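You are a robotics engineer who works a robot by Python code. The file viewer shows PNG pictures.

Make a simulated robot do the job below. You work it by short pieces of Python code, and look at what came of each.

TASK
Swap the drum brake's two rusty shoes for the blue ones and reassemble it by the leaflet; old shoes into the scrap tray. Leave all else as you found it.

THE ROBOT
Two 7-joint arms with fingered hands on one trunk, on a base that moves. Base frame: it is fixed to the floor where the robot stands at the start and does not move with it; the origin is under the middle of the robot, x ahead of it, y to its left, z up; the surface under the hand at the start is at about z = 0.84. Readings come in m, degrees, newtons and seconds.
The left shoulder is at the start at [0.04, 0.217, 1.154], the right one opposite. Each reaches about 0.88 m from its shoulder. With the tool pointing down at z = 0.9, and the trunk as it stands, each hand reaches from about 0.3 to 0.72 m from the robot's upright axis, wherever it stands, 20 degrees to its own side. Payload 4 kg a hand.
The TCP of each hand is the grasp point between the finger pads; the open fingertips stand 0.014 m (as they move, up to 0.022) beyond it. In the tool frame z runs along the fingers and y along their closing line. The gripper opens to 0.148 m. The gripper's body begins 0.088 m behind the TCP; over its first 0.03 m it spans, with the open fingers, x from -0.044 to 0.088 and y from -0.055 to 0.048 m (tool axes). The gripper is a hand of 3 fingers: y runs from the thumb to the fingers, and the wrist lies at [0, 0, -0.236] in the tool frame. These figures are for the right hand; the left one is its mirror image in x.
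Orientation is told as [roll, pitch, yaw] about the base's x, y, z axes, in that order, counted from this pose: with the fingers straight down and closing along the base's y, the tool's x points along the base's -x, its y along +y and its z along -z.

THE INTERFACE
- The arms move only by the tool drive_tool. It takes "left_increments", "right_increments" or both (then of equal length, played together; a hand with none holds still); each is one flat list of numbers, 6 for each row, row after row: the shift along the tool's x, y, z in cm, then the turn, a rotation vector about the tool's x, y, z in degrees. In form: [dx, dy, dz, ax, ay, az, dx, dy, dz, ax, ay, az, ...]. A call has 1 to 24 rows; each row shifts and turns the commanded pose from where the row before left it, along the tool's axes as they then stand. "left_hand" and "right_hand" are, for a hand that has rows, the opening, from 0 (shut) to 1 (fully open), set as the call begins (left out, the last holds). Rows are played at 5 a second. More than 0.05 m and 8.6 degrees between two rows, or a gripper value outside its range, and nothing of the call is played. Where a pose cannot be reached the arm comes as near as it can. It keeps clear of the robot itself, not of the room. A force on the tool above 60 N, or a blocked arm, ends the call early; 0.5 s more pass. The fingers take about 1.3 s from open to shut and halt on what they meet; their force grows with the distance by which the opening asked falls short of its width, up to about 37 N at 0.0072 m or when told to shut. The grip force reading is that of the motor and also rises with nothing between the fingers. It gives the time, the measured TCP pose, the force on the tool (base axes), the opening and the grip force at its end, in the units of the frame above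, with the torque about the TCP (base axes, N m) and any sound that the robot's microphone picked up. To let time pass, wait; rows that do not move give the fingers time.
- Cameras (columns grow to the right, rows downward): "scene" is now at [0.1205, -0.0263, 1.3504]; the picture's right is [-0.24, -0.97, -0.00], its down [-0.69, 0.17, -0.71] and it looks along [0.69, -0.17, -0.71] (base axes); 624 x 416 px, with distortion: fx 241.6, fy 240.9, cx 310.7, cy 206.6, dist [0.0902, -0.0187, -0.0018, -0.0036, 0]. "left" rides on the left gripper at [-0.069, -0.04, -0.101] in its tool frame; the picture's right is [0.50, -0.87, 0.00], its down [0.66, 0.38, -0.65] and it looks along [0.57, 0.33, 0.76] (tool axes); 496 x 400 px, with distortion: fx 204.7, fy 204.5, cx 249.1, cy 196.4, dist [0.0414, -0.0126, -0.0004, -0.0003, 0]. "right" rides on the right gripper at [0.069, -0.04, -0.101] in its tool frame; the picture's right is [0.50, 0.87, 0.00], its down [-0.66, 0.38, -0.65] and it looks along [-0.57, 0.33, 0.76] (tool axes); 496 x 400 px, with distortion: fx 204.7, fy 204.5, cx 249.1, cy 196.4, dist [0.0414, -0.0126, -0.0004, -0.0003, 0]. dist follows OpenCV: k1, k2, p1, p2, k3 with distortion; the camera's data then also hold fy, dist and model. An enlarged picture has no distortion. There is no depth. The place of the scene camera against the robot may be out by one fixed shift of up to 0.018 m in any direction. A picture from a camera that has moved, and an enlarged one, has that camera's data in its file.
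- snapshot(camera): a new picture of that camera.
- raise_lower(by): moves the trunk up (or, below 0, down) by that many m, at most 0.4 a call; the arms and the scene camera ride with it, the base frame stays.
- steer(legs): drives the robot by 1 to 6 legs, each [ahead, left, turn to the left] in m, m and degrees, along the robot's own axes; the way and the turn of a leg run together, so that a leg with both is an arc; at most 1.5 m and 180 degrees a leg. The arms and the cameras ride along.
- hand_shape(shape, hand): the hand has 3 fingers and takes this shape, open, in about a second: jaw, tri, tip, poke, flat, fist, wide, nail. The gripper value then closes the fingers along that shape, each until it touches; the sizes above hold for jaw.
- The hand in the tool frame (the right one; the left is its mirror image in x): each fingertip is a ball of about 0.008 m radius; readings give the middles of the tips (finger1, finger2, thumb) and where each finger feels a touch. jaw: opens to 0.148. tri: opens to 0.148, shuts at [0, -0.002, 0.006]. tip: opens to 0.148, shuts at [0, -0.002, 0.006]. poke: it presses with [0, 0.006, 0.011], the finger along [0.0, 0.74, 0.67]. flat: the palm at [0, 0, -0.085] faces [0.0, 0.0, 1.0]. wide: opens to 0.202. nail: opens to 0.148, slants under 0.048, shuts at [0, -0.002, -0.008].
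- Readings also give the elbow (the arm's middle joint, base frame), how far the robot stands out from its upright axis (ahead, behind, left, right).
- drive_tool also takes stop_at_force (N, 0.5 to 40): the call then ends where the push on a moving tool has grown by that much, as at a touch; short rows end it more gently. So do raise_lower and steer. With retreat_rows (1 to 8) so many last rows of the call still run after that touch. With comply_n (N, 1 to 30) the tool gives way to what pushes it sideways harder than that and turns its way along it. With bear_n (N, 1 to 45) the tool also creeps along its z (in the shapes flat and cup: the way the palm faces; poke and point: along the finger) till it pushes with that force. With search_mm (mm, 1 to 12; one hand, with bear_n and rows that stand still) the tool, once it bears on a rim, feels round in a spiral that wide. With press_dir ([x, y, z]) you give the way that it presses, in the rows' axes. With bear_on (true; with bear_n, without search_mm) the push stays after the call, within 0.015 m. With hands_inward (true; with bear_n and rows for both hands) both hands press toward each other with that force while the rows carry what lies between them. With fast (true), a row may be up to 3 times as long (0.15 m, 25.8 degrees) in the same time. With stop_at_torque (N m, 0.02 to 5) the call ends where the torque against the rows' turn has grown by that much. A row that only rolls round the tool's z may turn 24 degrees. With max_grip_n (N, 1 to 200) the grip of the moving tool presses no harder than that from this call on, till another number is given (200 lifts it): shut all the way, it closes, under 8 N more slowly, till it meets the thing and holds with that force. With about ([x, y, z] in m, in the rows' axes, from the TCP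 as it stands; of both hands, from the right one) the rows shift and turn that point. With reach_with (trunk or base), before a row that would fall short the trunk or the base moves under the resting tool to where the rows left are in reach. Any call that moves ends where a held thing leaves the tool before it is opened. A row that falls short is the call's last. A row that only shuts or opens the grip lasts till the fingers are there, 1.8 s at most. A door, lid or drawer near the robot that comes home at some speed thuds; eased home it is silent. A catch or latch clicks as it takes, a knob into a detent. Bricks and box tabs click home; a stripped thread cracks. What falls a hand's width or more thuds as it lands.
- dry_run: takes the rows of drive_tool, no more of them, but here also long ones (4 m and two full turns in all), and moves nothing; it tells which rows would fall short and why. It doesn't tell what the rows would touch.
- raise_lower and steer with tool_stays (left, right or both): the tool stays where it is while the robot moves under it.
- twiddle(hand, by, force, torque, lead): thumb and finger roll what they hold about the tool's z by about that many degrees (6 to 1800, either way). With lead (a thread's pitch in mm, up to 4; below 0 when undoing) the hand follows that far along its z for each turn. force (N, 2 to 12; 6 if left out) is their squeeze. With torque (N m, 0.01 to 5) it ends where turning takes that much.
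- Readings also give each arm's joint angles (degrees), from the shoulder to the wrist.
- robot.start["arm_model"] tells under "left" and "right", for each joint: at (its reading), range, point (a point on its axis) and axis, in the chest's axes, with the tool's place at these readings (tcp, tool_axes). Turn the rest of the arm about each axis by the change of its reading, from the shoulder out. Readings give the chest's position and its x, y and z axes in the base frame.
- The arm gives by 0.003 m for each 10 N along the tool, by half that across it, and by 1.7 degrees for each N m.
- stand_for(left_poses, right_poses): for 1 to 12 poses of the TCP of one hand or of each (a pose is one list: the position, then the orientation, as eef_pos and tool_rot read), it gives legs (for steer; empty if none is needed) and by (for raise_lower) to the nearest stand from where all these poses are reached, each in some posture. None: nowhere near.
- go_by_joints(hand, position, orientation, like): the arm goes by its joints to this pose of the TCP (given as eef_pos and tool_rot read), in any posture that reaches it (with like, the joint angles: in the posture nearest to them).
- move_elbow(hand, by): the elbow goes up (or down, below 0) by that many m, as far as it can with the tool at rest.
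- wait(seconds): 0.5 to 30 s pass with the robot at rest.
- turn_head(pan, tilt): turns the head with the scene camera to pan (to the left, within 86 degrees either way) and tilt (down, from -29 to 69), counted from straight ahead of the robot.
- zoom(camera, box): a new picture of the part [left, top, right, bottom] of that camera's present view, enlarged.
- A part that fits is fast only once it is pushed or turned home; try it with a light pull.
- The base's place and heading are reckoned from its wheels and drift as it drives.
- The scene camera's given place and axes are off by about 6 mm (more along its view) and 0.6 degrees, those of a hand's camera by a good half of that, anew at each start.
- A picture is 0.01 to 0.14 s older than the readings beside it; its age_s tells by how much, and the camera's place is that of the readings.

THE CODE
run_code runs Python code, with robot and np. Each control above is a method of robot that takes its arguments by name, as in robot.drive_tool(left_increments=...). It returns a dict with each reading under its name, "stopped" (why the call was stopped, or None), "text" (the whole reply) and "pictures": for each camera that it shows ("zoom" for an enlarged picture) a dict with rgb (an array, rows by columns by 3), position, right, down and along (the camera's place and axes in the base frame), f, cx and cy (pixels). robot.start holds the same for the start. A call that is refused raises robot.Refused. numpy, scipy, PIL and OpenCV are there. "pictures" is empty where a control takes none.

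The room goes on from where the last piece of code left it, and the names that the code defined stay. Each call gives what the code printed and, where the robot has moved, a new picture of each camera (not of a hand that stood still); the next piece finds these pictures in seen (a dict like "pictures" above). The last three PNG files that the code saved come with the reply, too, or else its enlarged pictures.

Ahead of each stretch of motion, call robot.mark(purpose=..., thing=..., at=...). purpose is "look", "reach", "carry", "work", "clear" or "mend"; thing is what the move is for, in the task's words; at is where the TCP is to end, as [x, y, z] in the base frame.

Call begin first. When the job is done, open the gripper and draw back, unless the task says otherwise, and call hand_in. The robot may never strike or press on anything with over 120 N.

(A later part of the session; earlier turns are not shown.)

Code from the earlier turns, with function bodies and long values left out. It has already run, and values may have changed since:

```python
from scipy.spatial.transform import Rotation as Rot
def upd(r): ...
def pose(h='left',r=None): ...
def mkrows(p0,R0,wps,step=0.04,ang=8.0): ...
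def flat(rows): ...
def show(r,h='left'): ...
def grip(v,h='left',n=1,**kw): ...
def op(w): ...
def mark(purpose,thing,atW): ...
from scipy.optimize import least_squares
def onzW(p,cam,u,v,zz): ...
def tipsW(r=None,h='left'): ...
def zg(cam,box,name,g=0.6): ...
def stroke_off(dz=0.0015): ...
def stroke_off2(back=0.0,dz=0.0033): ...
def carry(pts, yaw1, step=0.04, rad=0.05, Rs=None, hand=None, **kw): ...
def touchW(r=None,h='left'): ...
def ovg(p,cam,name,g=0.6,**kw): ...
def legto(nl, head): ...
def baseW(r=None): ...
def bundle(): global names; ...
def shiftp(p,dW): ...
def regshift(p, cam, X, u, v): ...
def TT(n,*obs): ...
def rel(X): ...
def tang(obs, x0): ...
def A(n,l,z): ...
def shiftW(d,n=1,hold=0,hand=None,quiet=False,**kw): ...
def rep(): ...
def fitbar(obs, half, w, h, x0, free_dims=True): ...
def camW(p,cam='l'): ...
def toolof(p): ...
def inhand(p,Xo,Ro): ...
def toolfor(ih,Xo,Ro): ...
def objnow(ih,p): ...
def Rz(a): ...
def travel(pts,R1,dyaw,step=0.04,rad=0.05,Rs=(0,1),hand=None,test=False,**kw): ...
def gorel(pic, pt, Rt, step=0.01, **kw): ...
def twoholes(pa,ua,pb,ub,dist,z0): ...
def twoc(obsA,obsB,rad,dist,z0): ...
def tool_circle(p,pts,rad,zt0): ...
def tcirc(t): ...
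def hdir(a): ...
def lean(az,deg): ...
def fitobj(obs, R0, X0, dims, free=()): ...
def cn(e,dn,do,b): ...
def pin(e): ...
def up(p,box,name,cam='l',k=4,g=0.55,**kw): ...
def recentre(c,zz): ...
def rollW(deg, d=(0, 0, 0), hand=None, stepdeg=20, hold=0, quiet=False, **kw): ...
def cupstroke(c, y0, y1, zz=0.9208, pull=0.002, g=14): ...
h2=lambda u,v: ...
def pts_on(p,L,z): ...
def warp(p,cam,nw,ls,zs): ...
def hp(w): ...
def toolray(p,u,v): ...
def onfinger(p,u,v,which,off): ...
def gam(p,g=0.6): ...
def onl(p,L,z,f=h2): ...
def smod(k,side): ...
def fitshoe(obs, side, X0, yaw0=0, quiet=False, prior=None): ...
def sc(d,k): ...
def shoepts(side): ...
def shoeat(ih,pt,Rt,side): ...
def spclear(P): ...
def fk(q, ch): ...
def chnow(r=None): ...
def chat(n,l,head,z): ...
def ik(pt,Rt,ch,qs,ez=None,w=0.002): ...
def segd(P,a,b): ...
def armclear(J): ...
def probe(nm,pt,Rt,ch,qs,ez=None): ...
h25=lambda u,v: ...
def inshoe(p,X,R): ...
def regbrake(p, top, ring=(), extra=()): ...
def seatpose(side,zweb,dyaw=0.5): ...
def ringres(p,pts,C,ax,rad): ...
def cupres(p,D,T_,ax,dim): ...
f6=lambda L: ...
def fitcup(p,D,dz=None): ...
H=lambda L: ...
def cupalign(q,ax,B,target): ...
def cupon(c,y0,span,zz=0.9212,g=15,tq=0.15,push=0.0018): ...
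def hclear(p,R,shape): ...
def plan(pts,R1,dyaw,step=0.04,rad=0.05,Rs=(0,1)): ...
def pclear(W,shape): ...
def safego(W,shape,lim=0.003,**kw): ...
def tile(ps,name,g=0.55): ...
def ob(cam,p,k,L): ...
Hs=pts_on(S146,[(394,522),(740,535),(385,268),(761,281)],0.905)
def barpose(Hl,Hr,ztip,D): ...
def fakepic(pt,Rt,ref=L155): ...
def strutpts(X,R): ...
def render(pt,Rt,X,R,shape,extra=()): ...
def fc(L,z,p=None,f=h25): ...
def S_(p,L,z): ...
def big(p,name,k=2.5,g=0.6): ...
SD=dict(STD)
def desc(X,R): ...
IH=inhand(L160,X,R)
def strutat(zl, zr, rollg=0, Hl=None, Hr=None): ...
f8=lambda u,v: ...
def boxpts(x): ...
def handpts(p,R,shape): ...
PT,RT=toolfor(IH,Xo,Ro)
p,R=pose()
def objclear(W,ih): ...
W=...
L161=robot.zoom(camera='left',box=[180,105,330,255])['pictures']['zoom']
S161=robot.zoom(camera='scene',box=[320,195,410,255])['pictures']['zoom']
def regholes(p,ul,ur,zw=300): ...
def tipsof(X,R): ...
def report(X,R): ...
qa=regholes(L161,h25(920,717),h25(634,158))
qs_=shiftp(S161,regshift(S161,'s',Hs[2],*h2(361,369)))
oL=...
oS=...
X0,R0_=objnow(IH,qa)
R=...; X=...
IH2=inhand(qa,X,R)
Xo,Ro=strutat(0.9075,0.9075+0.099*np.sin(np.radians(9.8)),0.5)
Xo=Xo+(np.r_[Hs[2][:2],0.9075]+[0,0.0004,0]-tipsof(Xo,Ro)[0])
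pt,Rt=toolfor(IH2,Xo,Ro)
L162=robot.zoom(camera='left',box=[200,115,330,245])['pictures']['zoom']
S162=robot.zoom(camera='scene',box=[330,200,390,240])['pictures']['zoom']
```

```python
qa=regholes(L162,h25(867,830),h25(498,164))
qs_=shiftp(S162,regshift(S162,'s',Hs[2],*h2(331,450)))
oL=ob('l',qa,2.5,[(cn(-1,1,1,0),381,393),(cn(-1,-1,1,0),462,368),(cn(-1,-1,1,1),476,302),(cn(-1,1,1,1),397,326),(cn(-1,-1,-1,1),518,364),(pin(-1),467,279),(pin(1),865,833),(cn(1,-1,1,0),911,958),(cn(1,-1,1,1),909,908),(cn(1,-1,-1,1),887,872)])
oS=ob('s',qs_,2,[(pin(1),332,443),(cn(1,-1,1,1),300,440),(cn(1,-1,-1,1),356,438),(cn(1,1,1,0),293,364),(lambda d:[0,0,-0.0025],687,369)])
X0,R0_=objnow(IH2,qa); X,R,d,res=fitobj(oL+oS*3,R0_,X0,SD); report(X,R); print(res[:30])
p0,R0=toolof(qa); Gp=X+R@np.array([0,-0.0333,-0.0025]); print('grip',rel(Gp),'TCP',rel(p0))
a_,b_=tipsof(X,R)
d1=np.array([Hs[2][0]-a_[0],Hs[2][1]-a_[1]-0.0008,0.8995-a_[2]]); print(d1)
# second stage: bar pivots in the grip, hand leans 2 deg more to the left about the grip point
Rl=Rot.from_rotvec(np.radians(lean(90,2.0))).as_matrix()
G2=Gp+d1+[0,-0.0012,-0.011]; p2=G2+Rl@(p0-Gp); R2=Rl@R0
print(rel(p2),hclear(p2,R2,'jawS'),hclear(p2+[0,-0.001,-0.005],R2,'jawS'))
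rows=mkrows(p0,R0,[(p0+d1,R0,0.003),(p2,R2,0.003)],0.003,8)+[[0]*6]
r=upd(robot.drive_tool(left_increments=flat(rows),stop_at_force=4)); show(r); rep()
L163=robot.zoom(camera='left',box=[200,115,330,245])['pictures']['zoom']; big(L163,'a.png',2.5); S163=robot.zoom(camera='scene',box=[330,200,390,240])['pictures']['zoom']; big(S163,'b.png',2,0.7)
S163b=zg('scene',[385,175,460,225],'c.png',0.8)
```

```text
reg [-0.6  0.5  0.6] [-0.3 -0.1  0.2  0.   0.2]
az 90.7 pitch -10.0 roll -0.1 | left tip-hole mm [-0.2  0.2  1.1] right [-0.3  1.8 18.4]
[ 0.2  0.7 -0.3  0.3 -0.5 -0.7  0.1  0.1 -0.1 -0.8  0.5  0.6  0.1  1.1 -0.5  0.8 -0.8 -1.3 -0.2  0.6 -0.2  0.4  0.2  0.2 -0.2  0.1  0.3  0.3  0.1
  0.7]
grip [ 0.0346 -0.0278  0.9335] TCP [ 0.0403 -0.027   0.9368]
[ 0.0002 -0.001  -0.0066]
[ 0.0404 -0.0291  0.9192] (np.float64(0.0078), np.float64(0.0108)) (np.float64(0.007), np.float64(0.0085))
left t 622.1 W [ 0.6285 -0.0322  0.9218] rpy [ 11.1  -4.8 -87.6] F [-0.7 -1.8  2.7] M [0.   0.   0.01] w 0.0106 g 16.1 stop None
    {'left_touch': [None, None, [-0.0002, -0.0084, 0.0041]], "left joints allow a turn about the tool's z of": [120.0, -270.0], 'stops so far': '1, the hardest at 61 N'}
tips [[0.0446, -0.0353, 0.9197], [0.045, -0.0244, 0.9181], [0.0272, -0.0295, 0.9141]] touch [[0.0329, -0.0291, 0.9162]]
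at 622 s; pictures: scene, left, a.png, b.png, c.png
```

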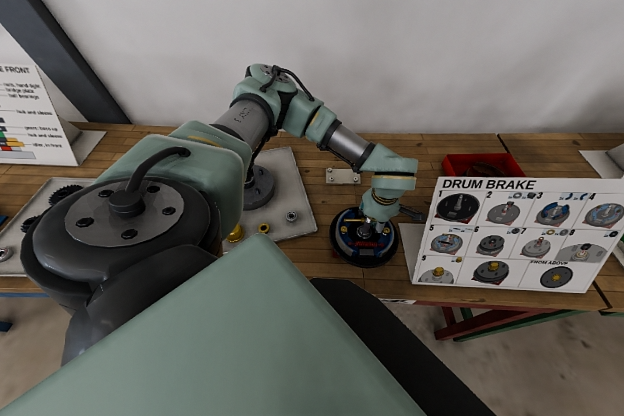

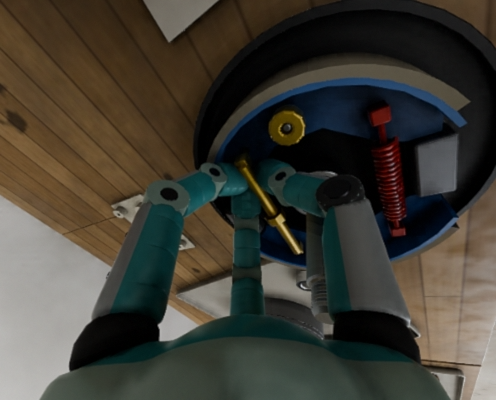

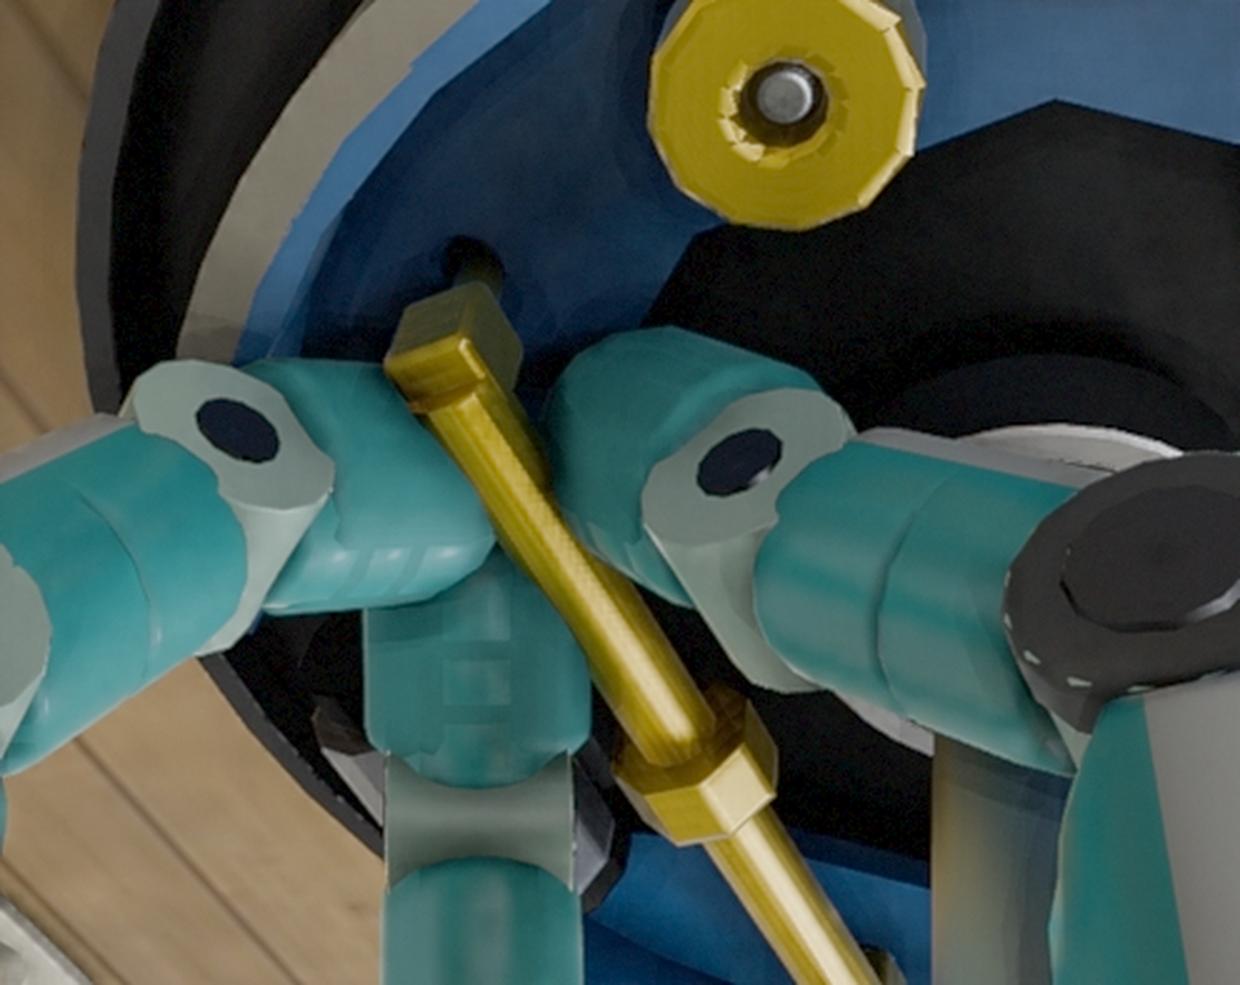

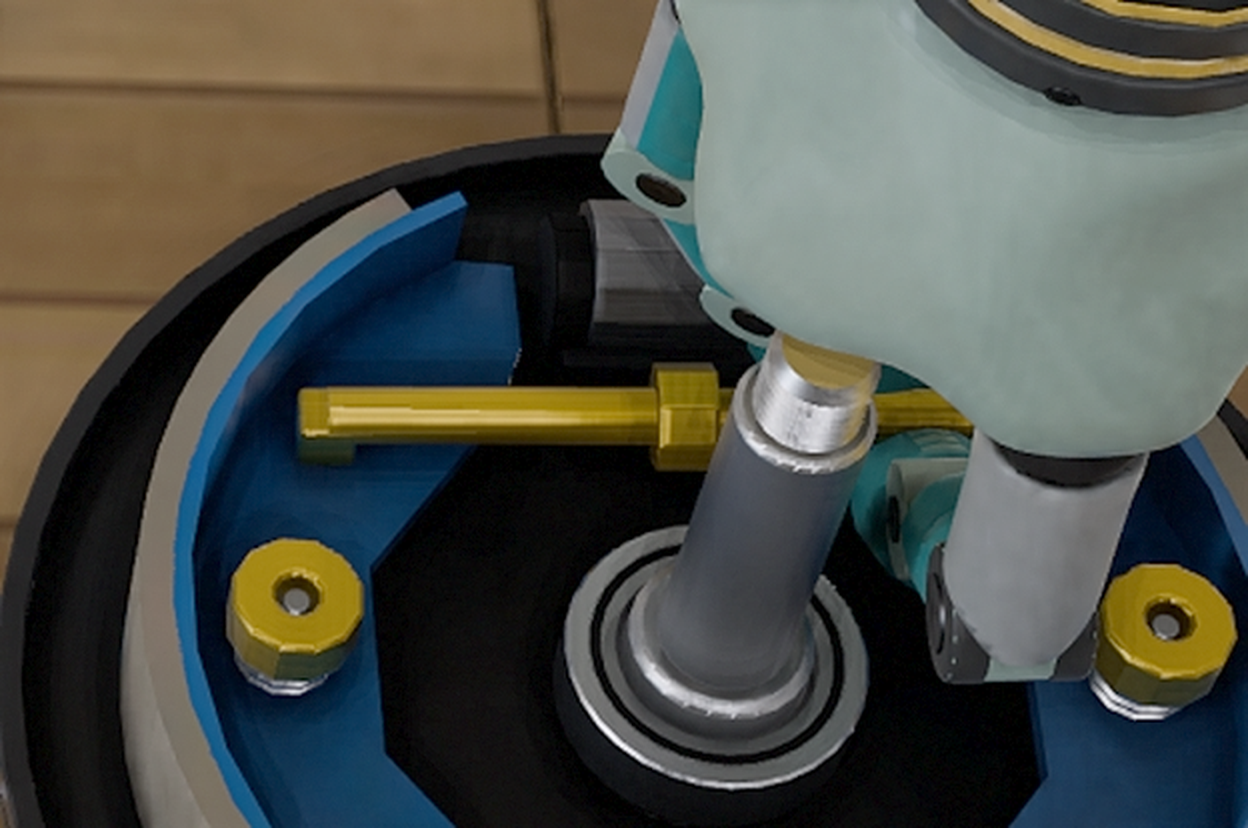

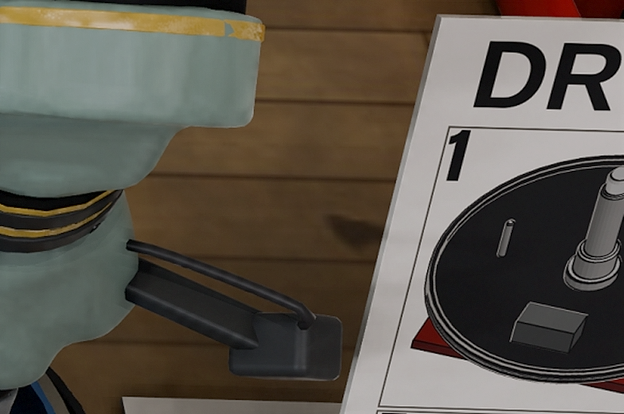

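```python
L163a=robot.zoom(camera='left',box=[225,130,275,170])['pictures']['zoom']; big(L163a,'a.png',2.5,0.4)
L163b=robot.zoom(camera='left',box=[265,215,325,263])['pictures']['zoom']; big(L163b,'b.png',2,0.5)
```

```text
at 622 s; pictures: a.png, b.png
```

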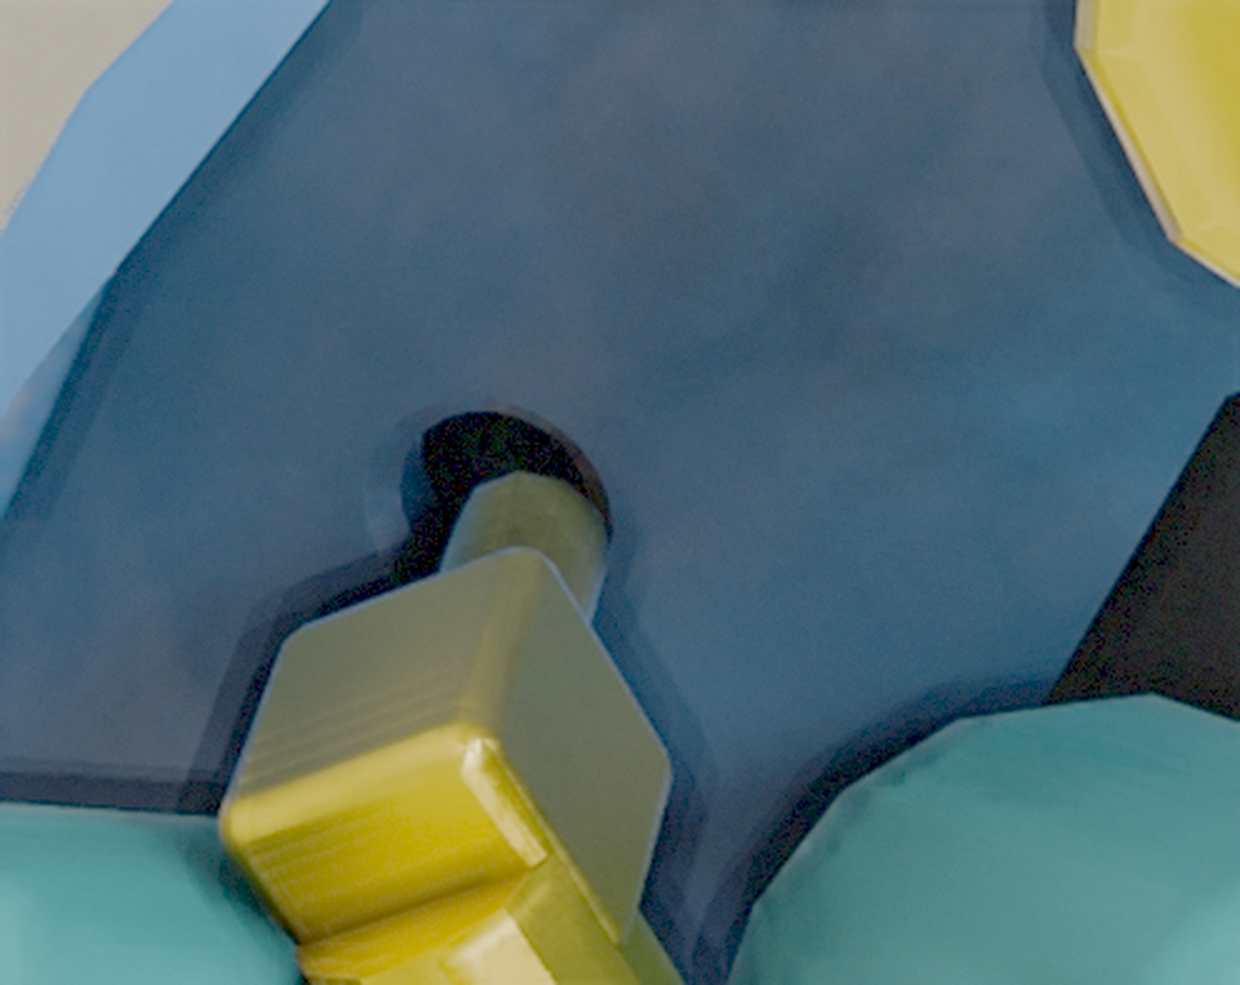

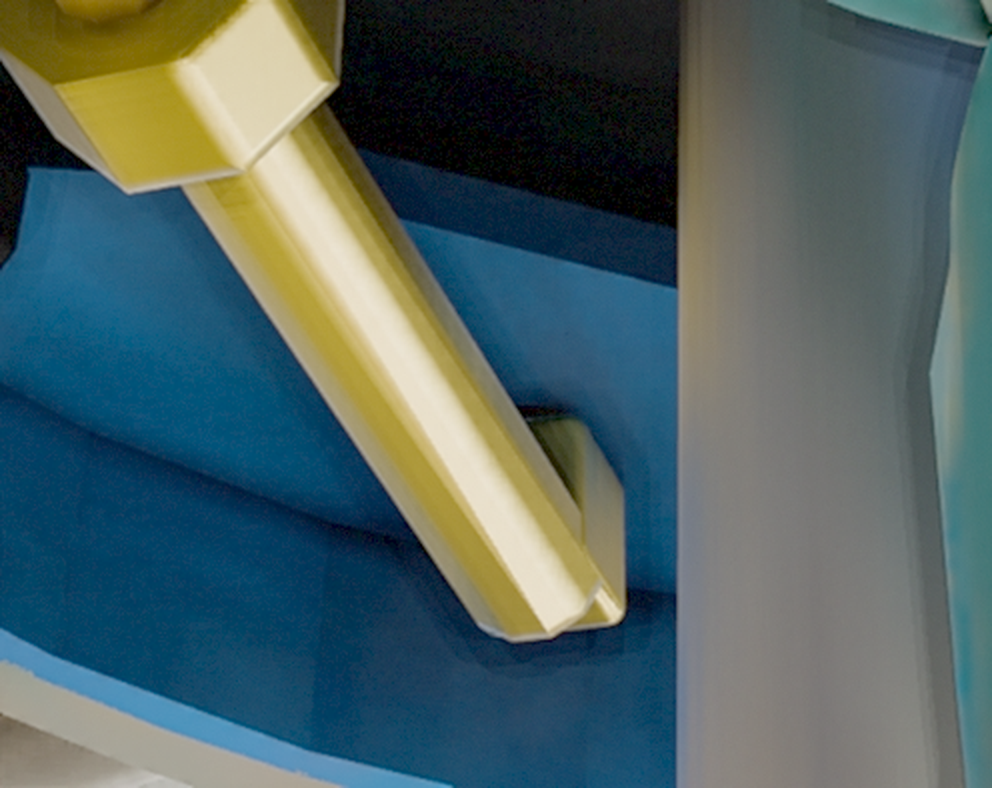

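```python
sh=regshift(L163a,'l',Hs[3],*h25(505,500)); print(sh*1000)
qa=shiftp(L163a,sh); qb=shiftp(L163b,sh)
qs_=shiftp(S163,regshift(S162,'s',Hs[2],*h2(331,450))+ (regshift(S163,'s',A(-0.001,0.058,0.923),*h2(296,596))-regshift(S162,'s',A(-0.001,0.058,0.923),*h2(297,598))))
oL=ob('l',qa,2.5,[(cn(-1,1,1,0),213,822),(cn(-1,-1,1,0),480,738),(cn(-1,-1,1,1),533,538),(cn(-1,1,1,1),285,630),(cn(-1,-1,-1,1),677,765),(pin(-1),540,535)])+ob('l',qb,2,[(cn(1,-1,1,0),627,620),(cn(1,-1,1,1),626,487),(cn(1,-1,-1,1),582,415)])
oL=[(c,p_,fn,u,v) for c,p_,fn,u,v in oL]
oS=ob('s',qs_,2,[(cn(1,-1,1,1),298,464),(cn(1,-1,-1,1),354,464),(cn(1,1,1,0),298,388),(lambda d:[0,0,-0.0025],685,416)])
X0,R0_=strutat(0.898,0.905); X,R,d,res=fitobj(oL+oS*5,R0_,X0,SD); report(X,R); print(res[:26])
p0,R0=toolof(qa); T=p0+(tipsW()-pose()[0]); print(rel(T))
```

```text
[-0.23   -1.3746 -0.6605]
az 90.3 pitch -5.0 roll 0.3 | left tip-hole mm [-0.2  0.  -7.3] right [-1.   0.5  1.3]
[ 1.   1.  -1.  -0.2  0.7  0.3  0.8  0.2 -0.9  0.  -1.  -1.6 -0.5  0.3 -0.6  0.4 -0.2  0.8  0.2  0.6 -0.2  0.5  0.2  0.7 -0.1  0.9]
[[ 0.0448 -0.0352  0.918 ]
 [ 0.0452 -0.0244  0.9164]
 [ 0.0274 -0.0295  0.9124]]
at 622 s; pictures: none, as the robot has not moved
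```

```python
mark('work','strut',pose()[0]+[0.001,-0.0005,-0.004])
p,R=pose()
rows=[list(R.T@np.array([0.001,-0.0005,0.0003])*100)+[0,0,0],[0]*6]+[list(R.T@np.array([0.0001,-0.0001,-0.0013])*100)+[0,0,0]]*3+[[0]*6]
r=upd(robot.drive_tool(left_increments=flat(rows),stop_at_force=7)); show(r); rep()
L164a=robot.zoom(camera='left',box=[225,130,275,170])['pictures']['zoom']; big(L164a,'a.png',2.5,0.4)
S164=robot.zoom(camera='scene',box=[330,200,390,240])['pictures']['zoom']; big(S164,'b.png',2,0.7)
```

```text
left t 623.8 W [ 0.6287 -0.0325  0.9216] rpy [ 10.9  -4.6 -87.6] F [-1.7  0.2  2.6] M [ 0.01 -0.02  0.05] w 0.0106 g 15.8 stop stopped in row 6 (left hand): the force on the tool changed by as much as was asked; the commanded pose now lies on the row's line, as far along as the tool got
    {'left_touch': [None, None, [0.0002, -0.0095, 0.0039]], "left joints allow a turn about the tool's z of": [120.0, -270.0], 'stops so far': '1, the hardest at 61 N', 'stopped in row 6 (left hand)': "the force on the tool changed by as much as was asked; the commanded pose now lies on the row's line, as far along as the tool got"}
tips [[0.0448, -0.0356, 0.9195], [0.0452, -0.0248, 0.9179], [0.0274, -0.0298, 0.9139]] touch [[0.032, -0.0291, 0.916]]
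at 624 s; pictures: scene, a.png, b.png
```

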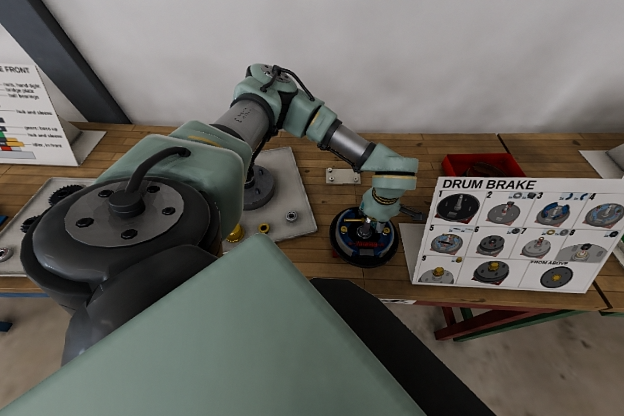

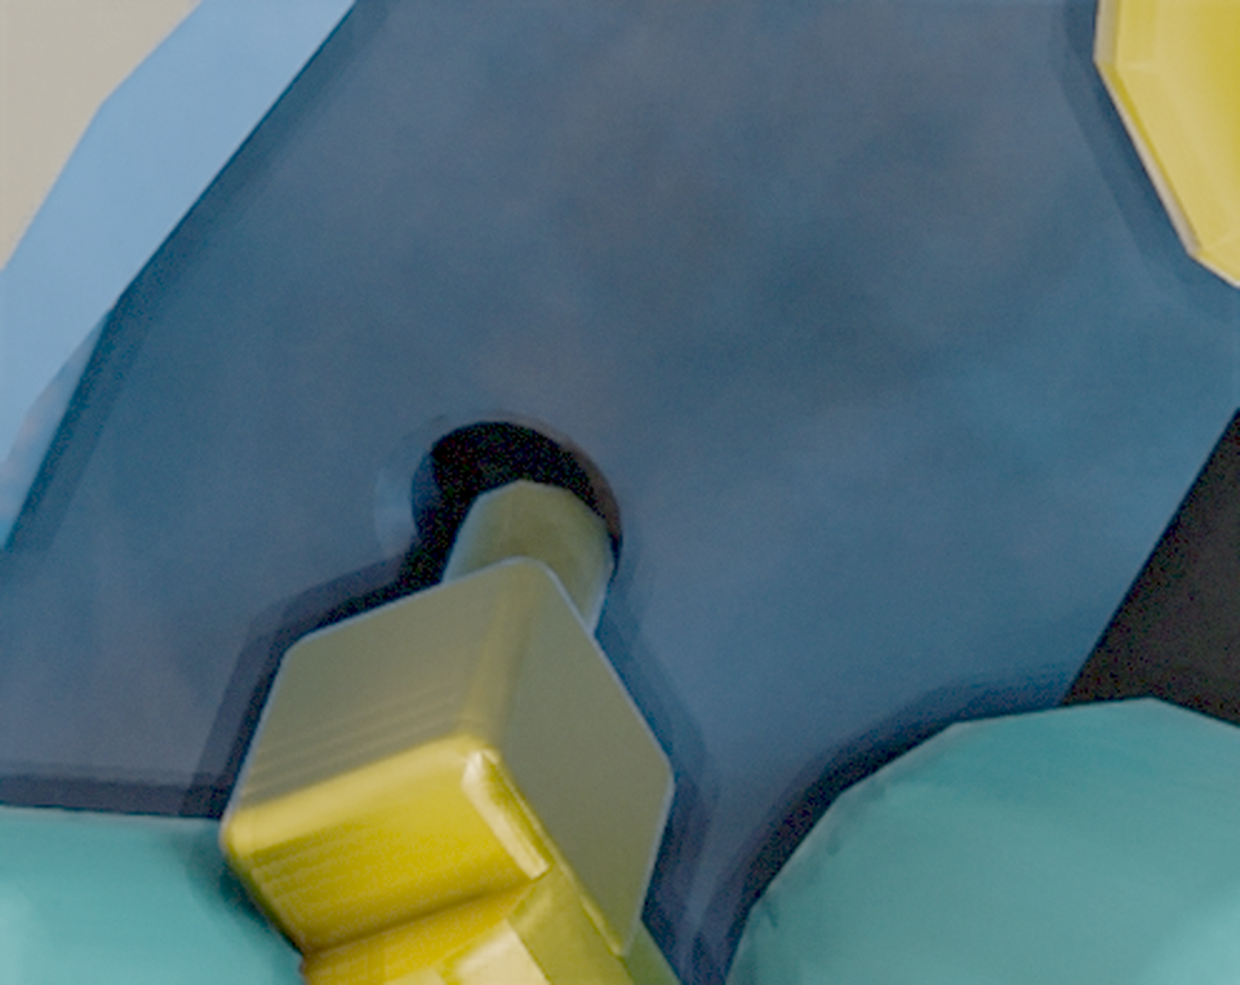

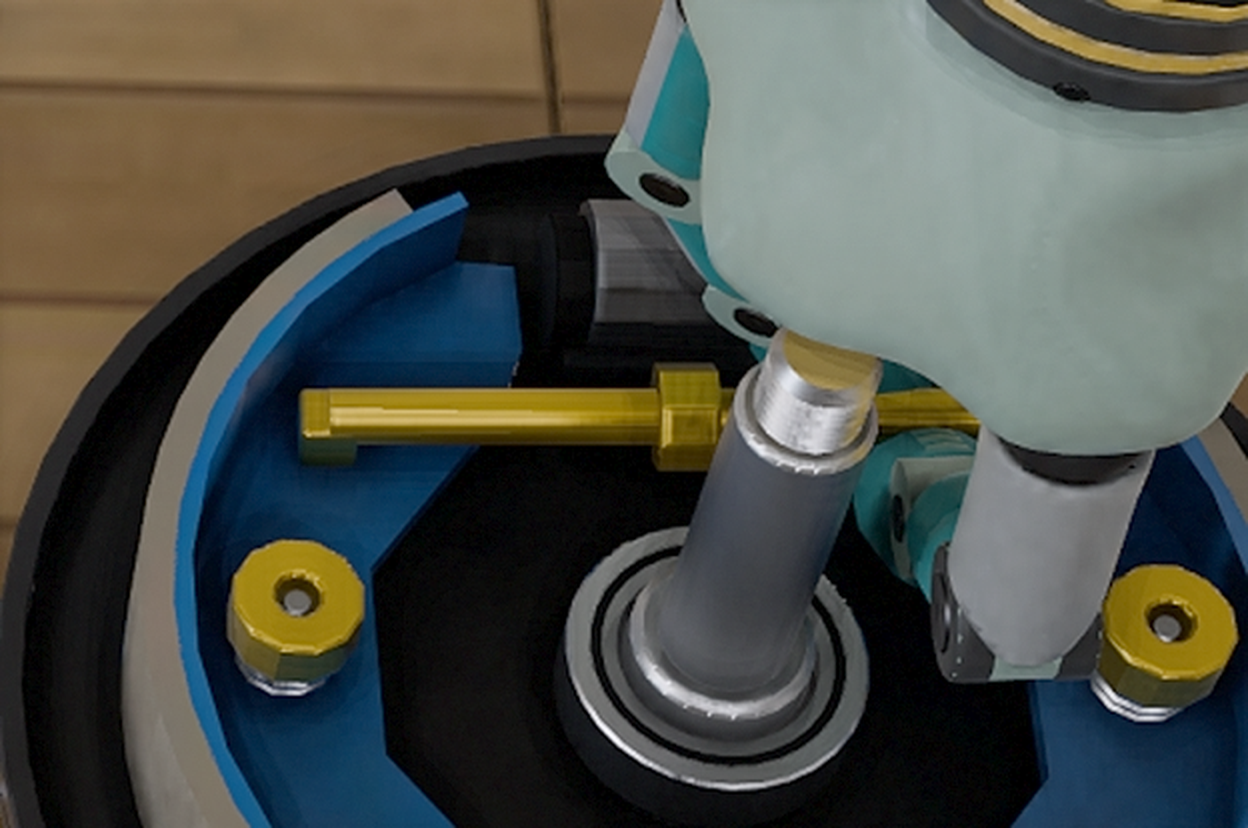

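```python
p,R=pose()
row=lambda d: list(R.T@np.array(d,float)*100)+[0,0,0]
r=upd(robot.drive_tool(left_increments=flat([row([0.0002,-0.0004,0.002]),row([0.0002,-0.0009,0]),[0]*6]))); show(r)
L165a=robot.zoom(camera='left',box=[225,130,275,170])['pictures']['zoom']; big(L165a,'a.png',2.5,0.4)
```

```text
left t 624.5 W [ 0.6297 -0.0328  0.9227] rpy [ 10.9  -4.7 -87.5] F [-0.2 -0.1 -0.1] M [0.04 0.01 0.04] w 0.0106 g 16.1 stop None
    {'left_touch': [None, None, [0.0006, -0.0092, 0.0029]], "left joints allow a turn about the tool's z of": [120.0, -270.0], 'stops so far': '1, the hardest at 61 N'}
at 625 s; pictures: scene, a.png
```

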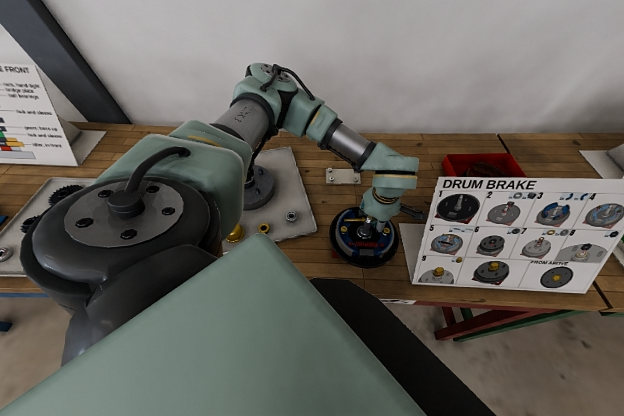

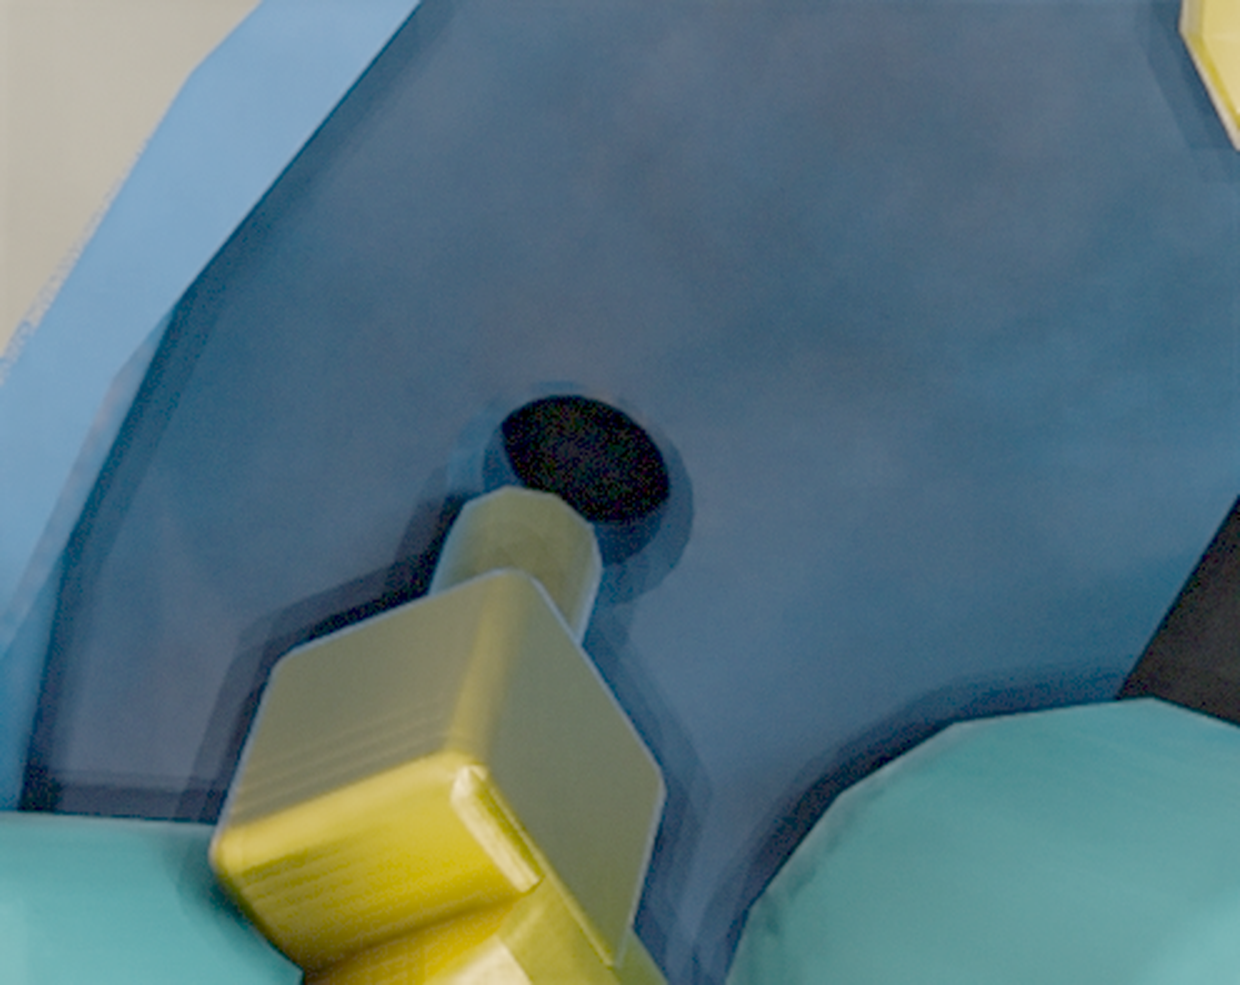

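```python
p,R=pose()
r=upd(robot.drive_tool(left_increments=flat([row([-0.001,0.0002,-0.0003]),row([0,0,-0.0008])]+[row([0,0,-0.0013])]*4+[[0]*6]),stop_at_force=6)); show(r); rep()
L166a=robot.zoom(camera='left',box=[225,130,275,170])['pictures']['zoom']; big(L166a,'a.png',2.5,0.4)
```

```text
left t 626.2 W [ 0.6275 -0.0325  0.9213] rpy [ 10.9  -4.7 -87.6] F [-1.1  1.1  1. ] M [-0.01  0.02  0.  ] w 0.0108 g 15.5 stop stopped in row 6 (left hand): the force on the tool changed by as much as was asked; the commanded pose now lies on the row's line, as far along as the tool got
    {'left_touch': [None, None, [0.0002, -0.0092, 0.0036]], "left joints allow a turn about the tool's z of": [120.0, -270.0], 'stops so far': '1, the hardest at 61 N', 'stopped in row 6 (left hand)': "the force on the tool changed by as much as was asked; the commanded pose now lies on the row's line, as far along as the tool got"}
tips [[0.0438, -0.0346, 0.9195], [0.044, -0.0247, 0.9176], [0.0279, -0.0298, 0.9137]] touch [[0.031, -0.029, 0.916]]
at 626 s; pictures: scene, a.png
```

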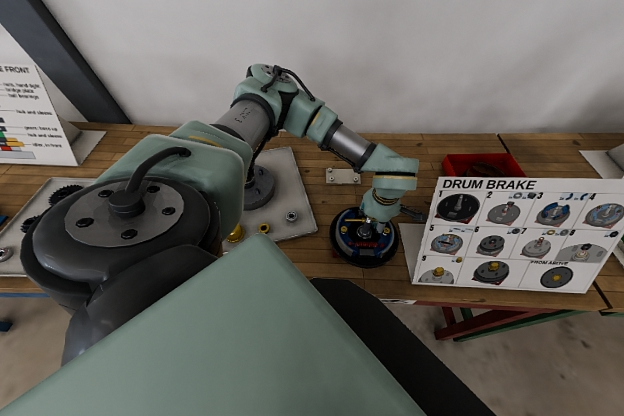

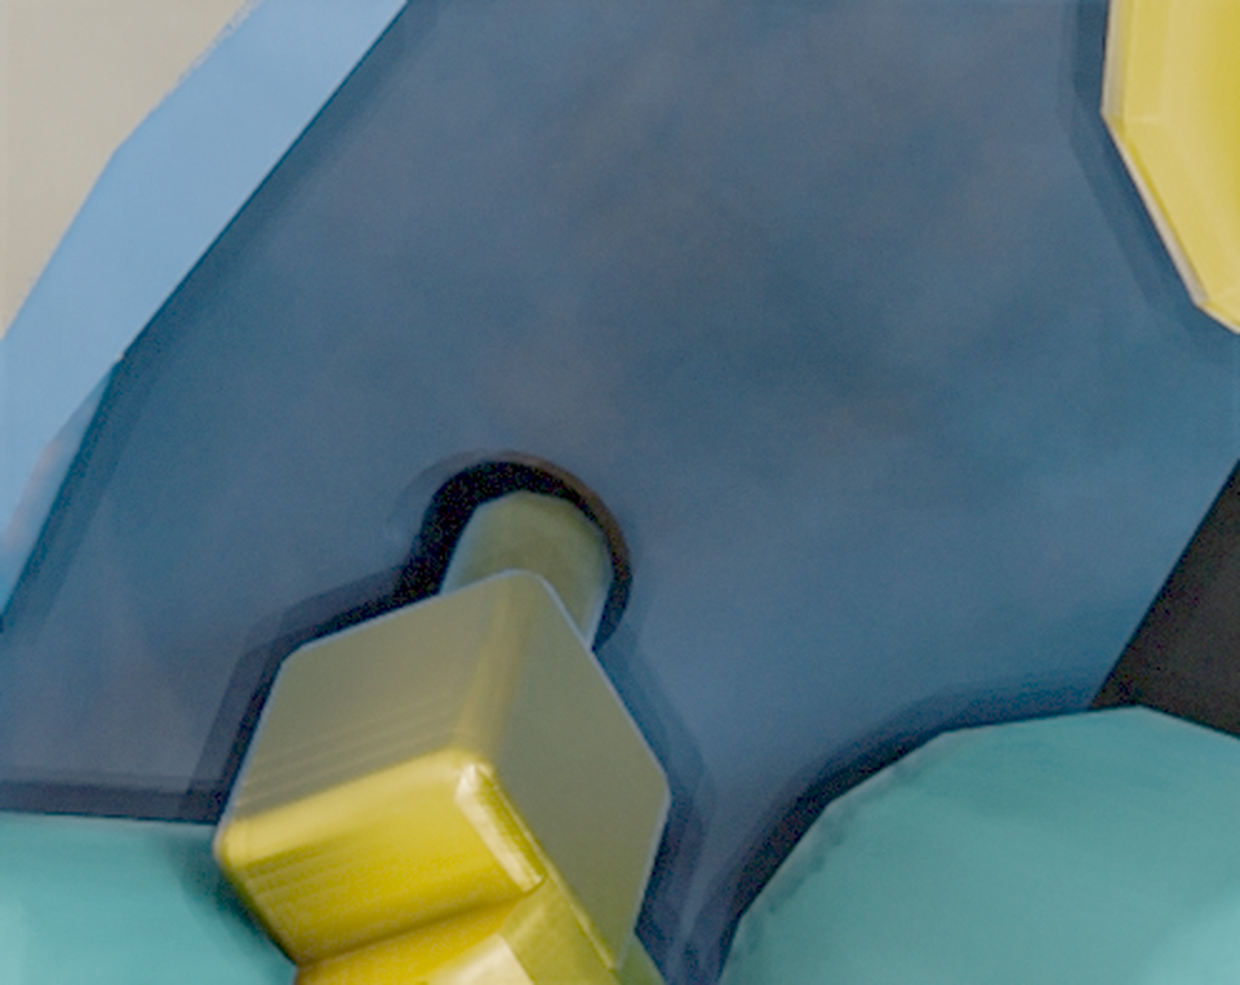

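```python
r=grip(0.0,n=3,max_grip_n=3); rep()
L167a=robot.zoom(camera='left',box=[225,130,275,170])['pictures']['zoom']; big(L167a,'a.png',2.5,0.4)
```

```text
left t 627.4 W [ 0.6279 -0.0333  0.9218] rpy [ 11.   -4.8 -87.6] F [-1.4  0.7  4.1] M [0.06 0.07 0.04] w 0.0093 g 2.9 stop None
    {'left_mean force': [0.13, 0.82, 2.56], 'left_touch': [None, [0.0055, 0.0043, 0.0036], [-0.0006, -0.0112, 0.0076]], 'right_mean force': [0.26, 0.08, -0.3], "left joints allow a turn about the tool's z of": [120.0, -270.0], 'stops so far': '1, the hardest at 61 N'}
tips [[0.0463, -0.0373, 0.9194], [0.0448, -0.025, 0.9171], [0.0273, -0.0304, 0.9128]] touch [[0.0444, -0.0238, 0.9186], [0.0303, -0.031, 0.9123]]
at 627 s; pictures: scene, a.png
```

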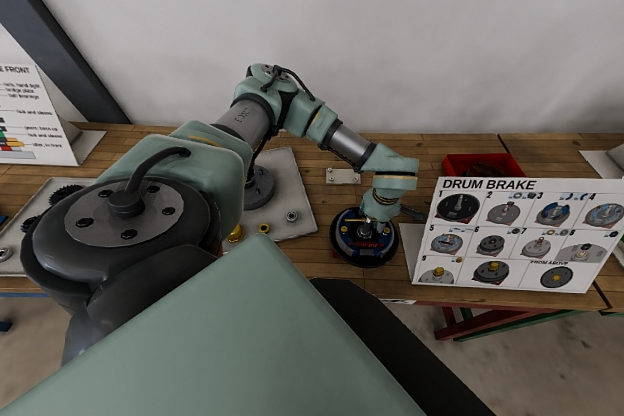

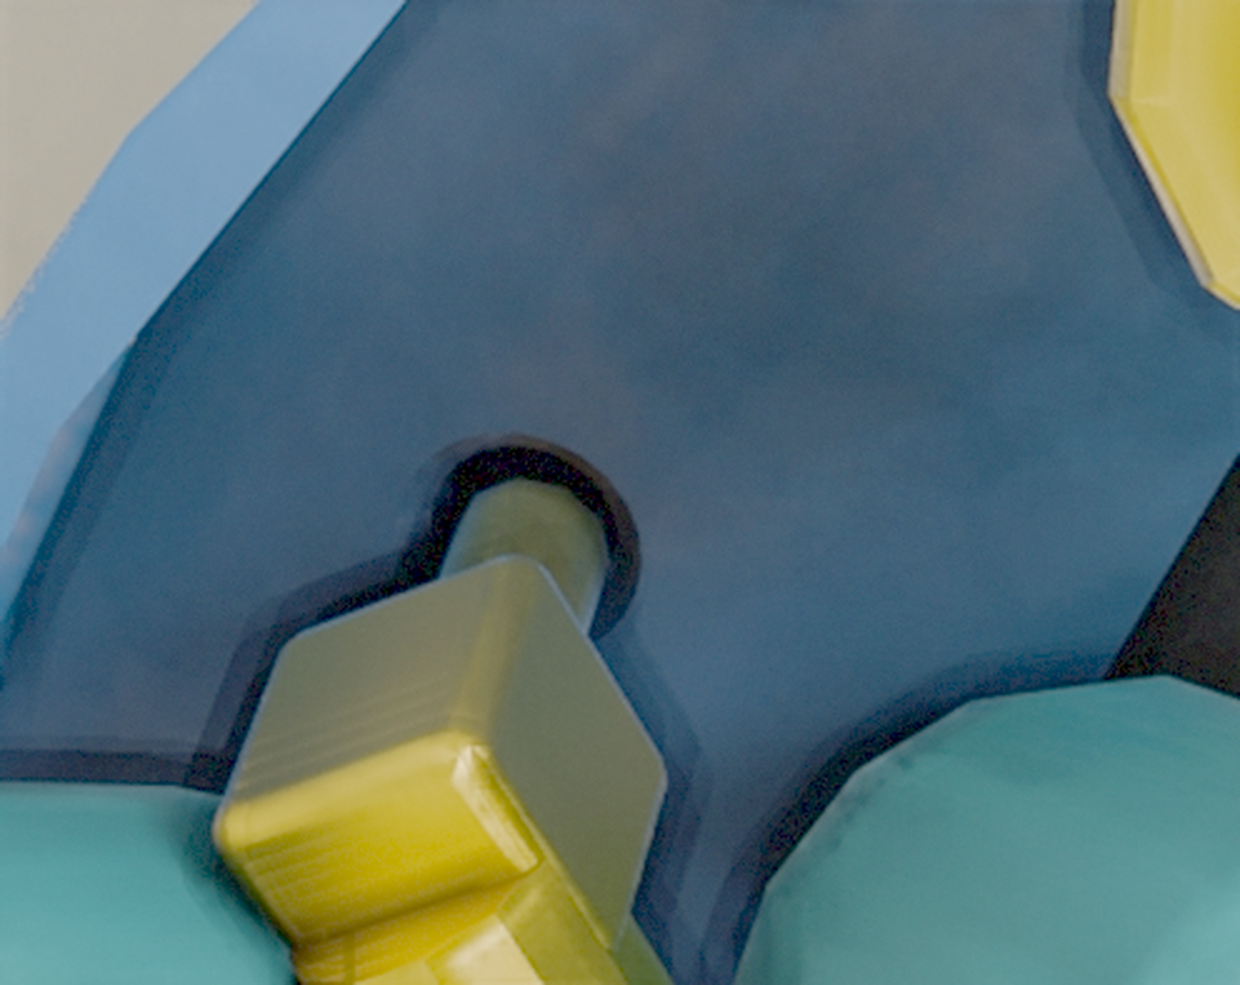

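```python
mark('clear','strut',A(0.04,-0.03,0.95))
r=grip(op(0.015),n=1); rep()
L168a=robot.zoom(camera='left',box=[215,120,285,176])['pictures']['zoom']; big(L168a,'a.png',2.5,0.4)
S168=robot.zoom(camera='scene',box=[330,200,390,240])['pictures']['zoom']; big(S168,'b.png',2,0.7)
```

```text
left t 629.4 W [ 0.6277 -0.0336  0.9222] rpy [ 11.   -4.7 -87.6] F [-1.8 -0.6  1.6] M [0.01 0.01 0.04] w 0.0152 g 0.2 stop None
    {'left_mean force': [-0.86, 0.34, 1.53], 'left_touch': [[-0.0177, 0.0106, 0.0059], [0.0158, 0.0112, 0.0025], [-0.0023, -0.0162, 0.0117]], 'right_mean force': [-0.12, 0.07, 0.23], "left joints allow a turn about the tool's z of": [120.0, -270.0], 'stops so far': '1, the hardest at 61 N'}
tips [[0.0466, -0.0394, 0.921], [0.0441, -0.0239, 0.9182], [0.0237, -0.031, 0.9127]] touch [[0.0518, -0.047, 0.9199], [0.0504, -0.0133, 0.9206], [0.0261, -0.0336, 0.9079]]
at 630 s; pictures: scene, left, a.png, b.png
```

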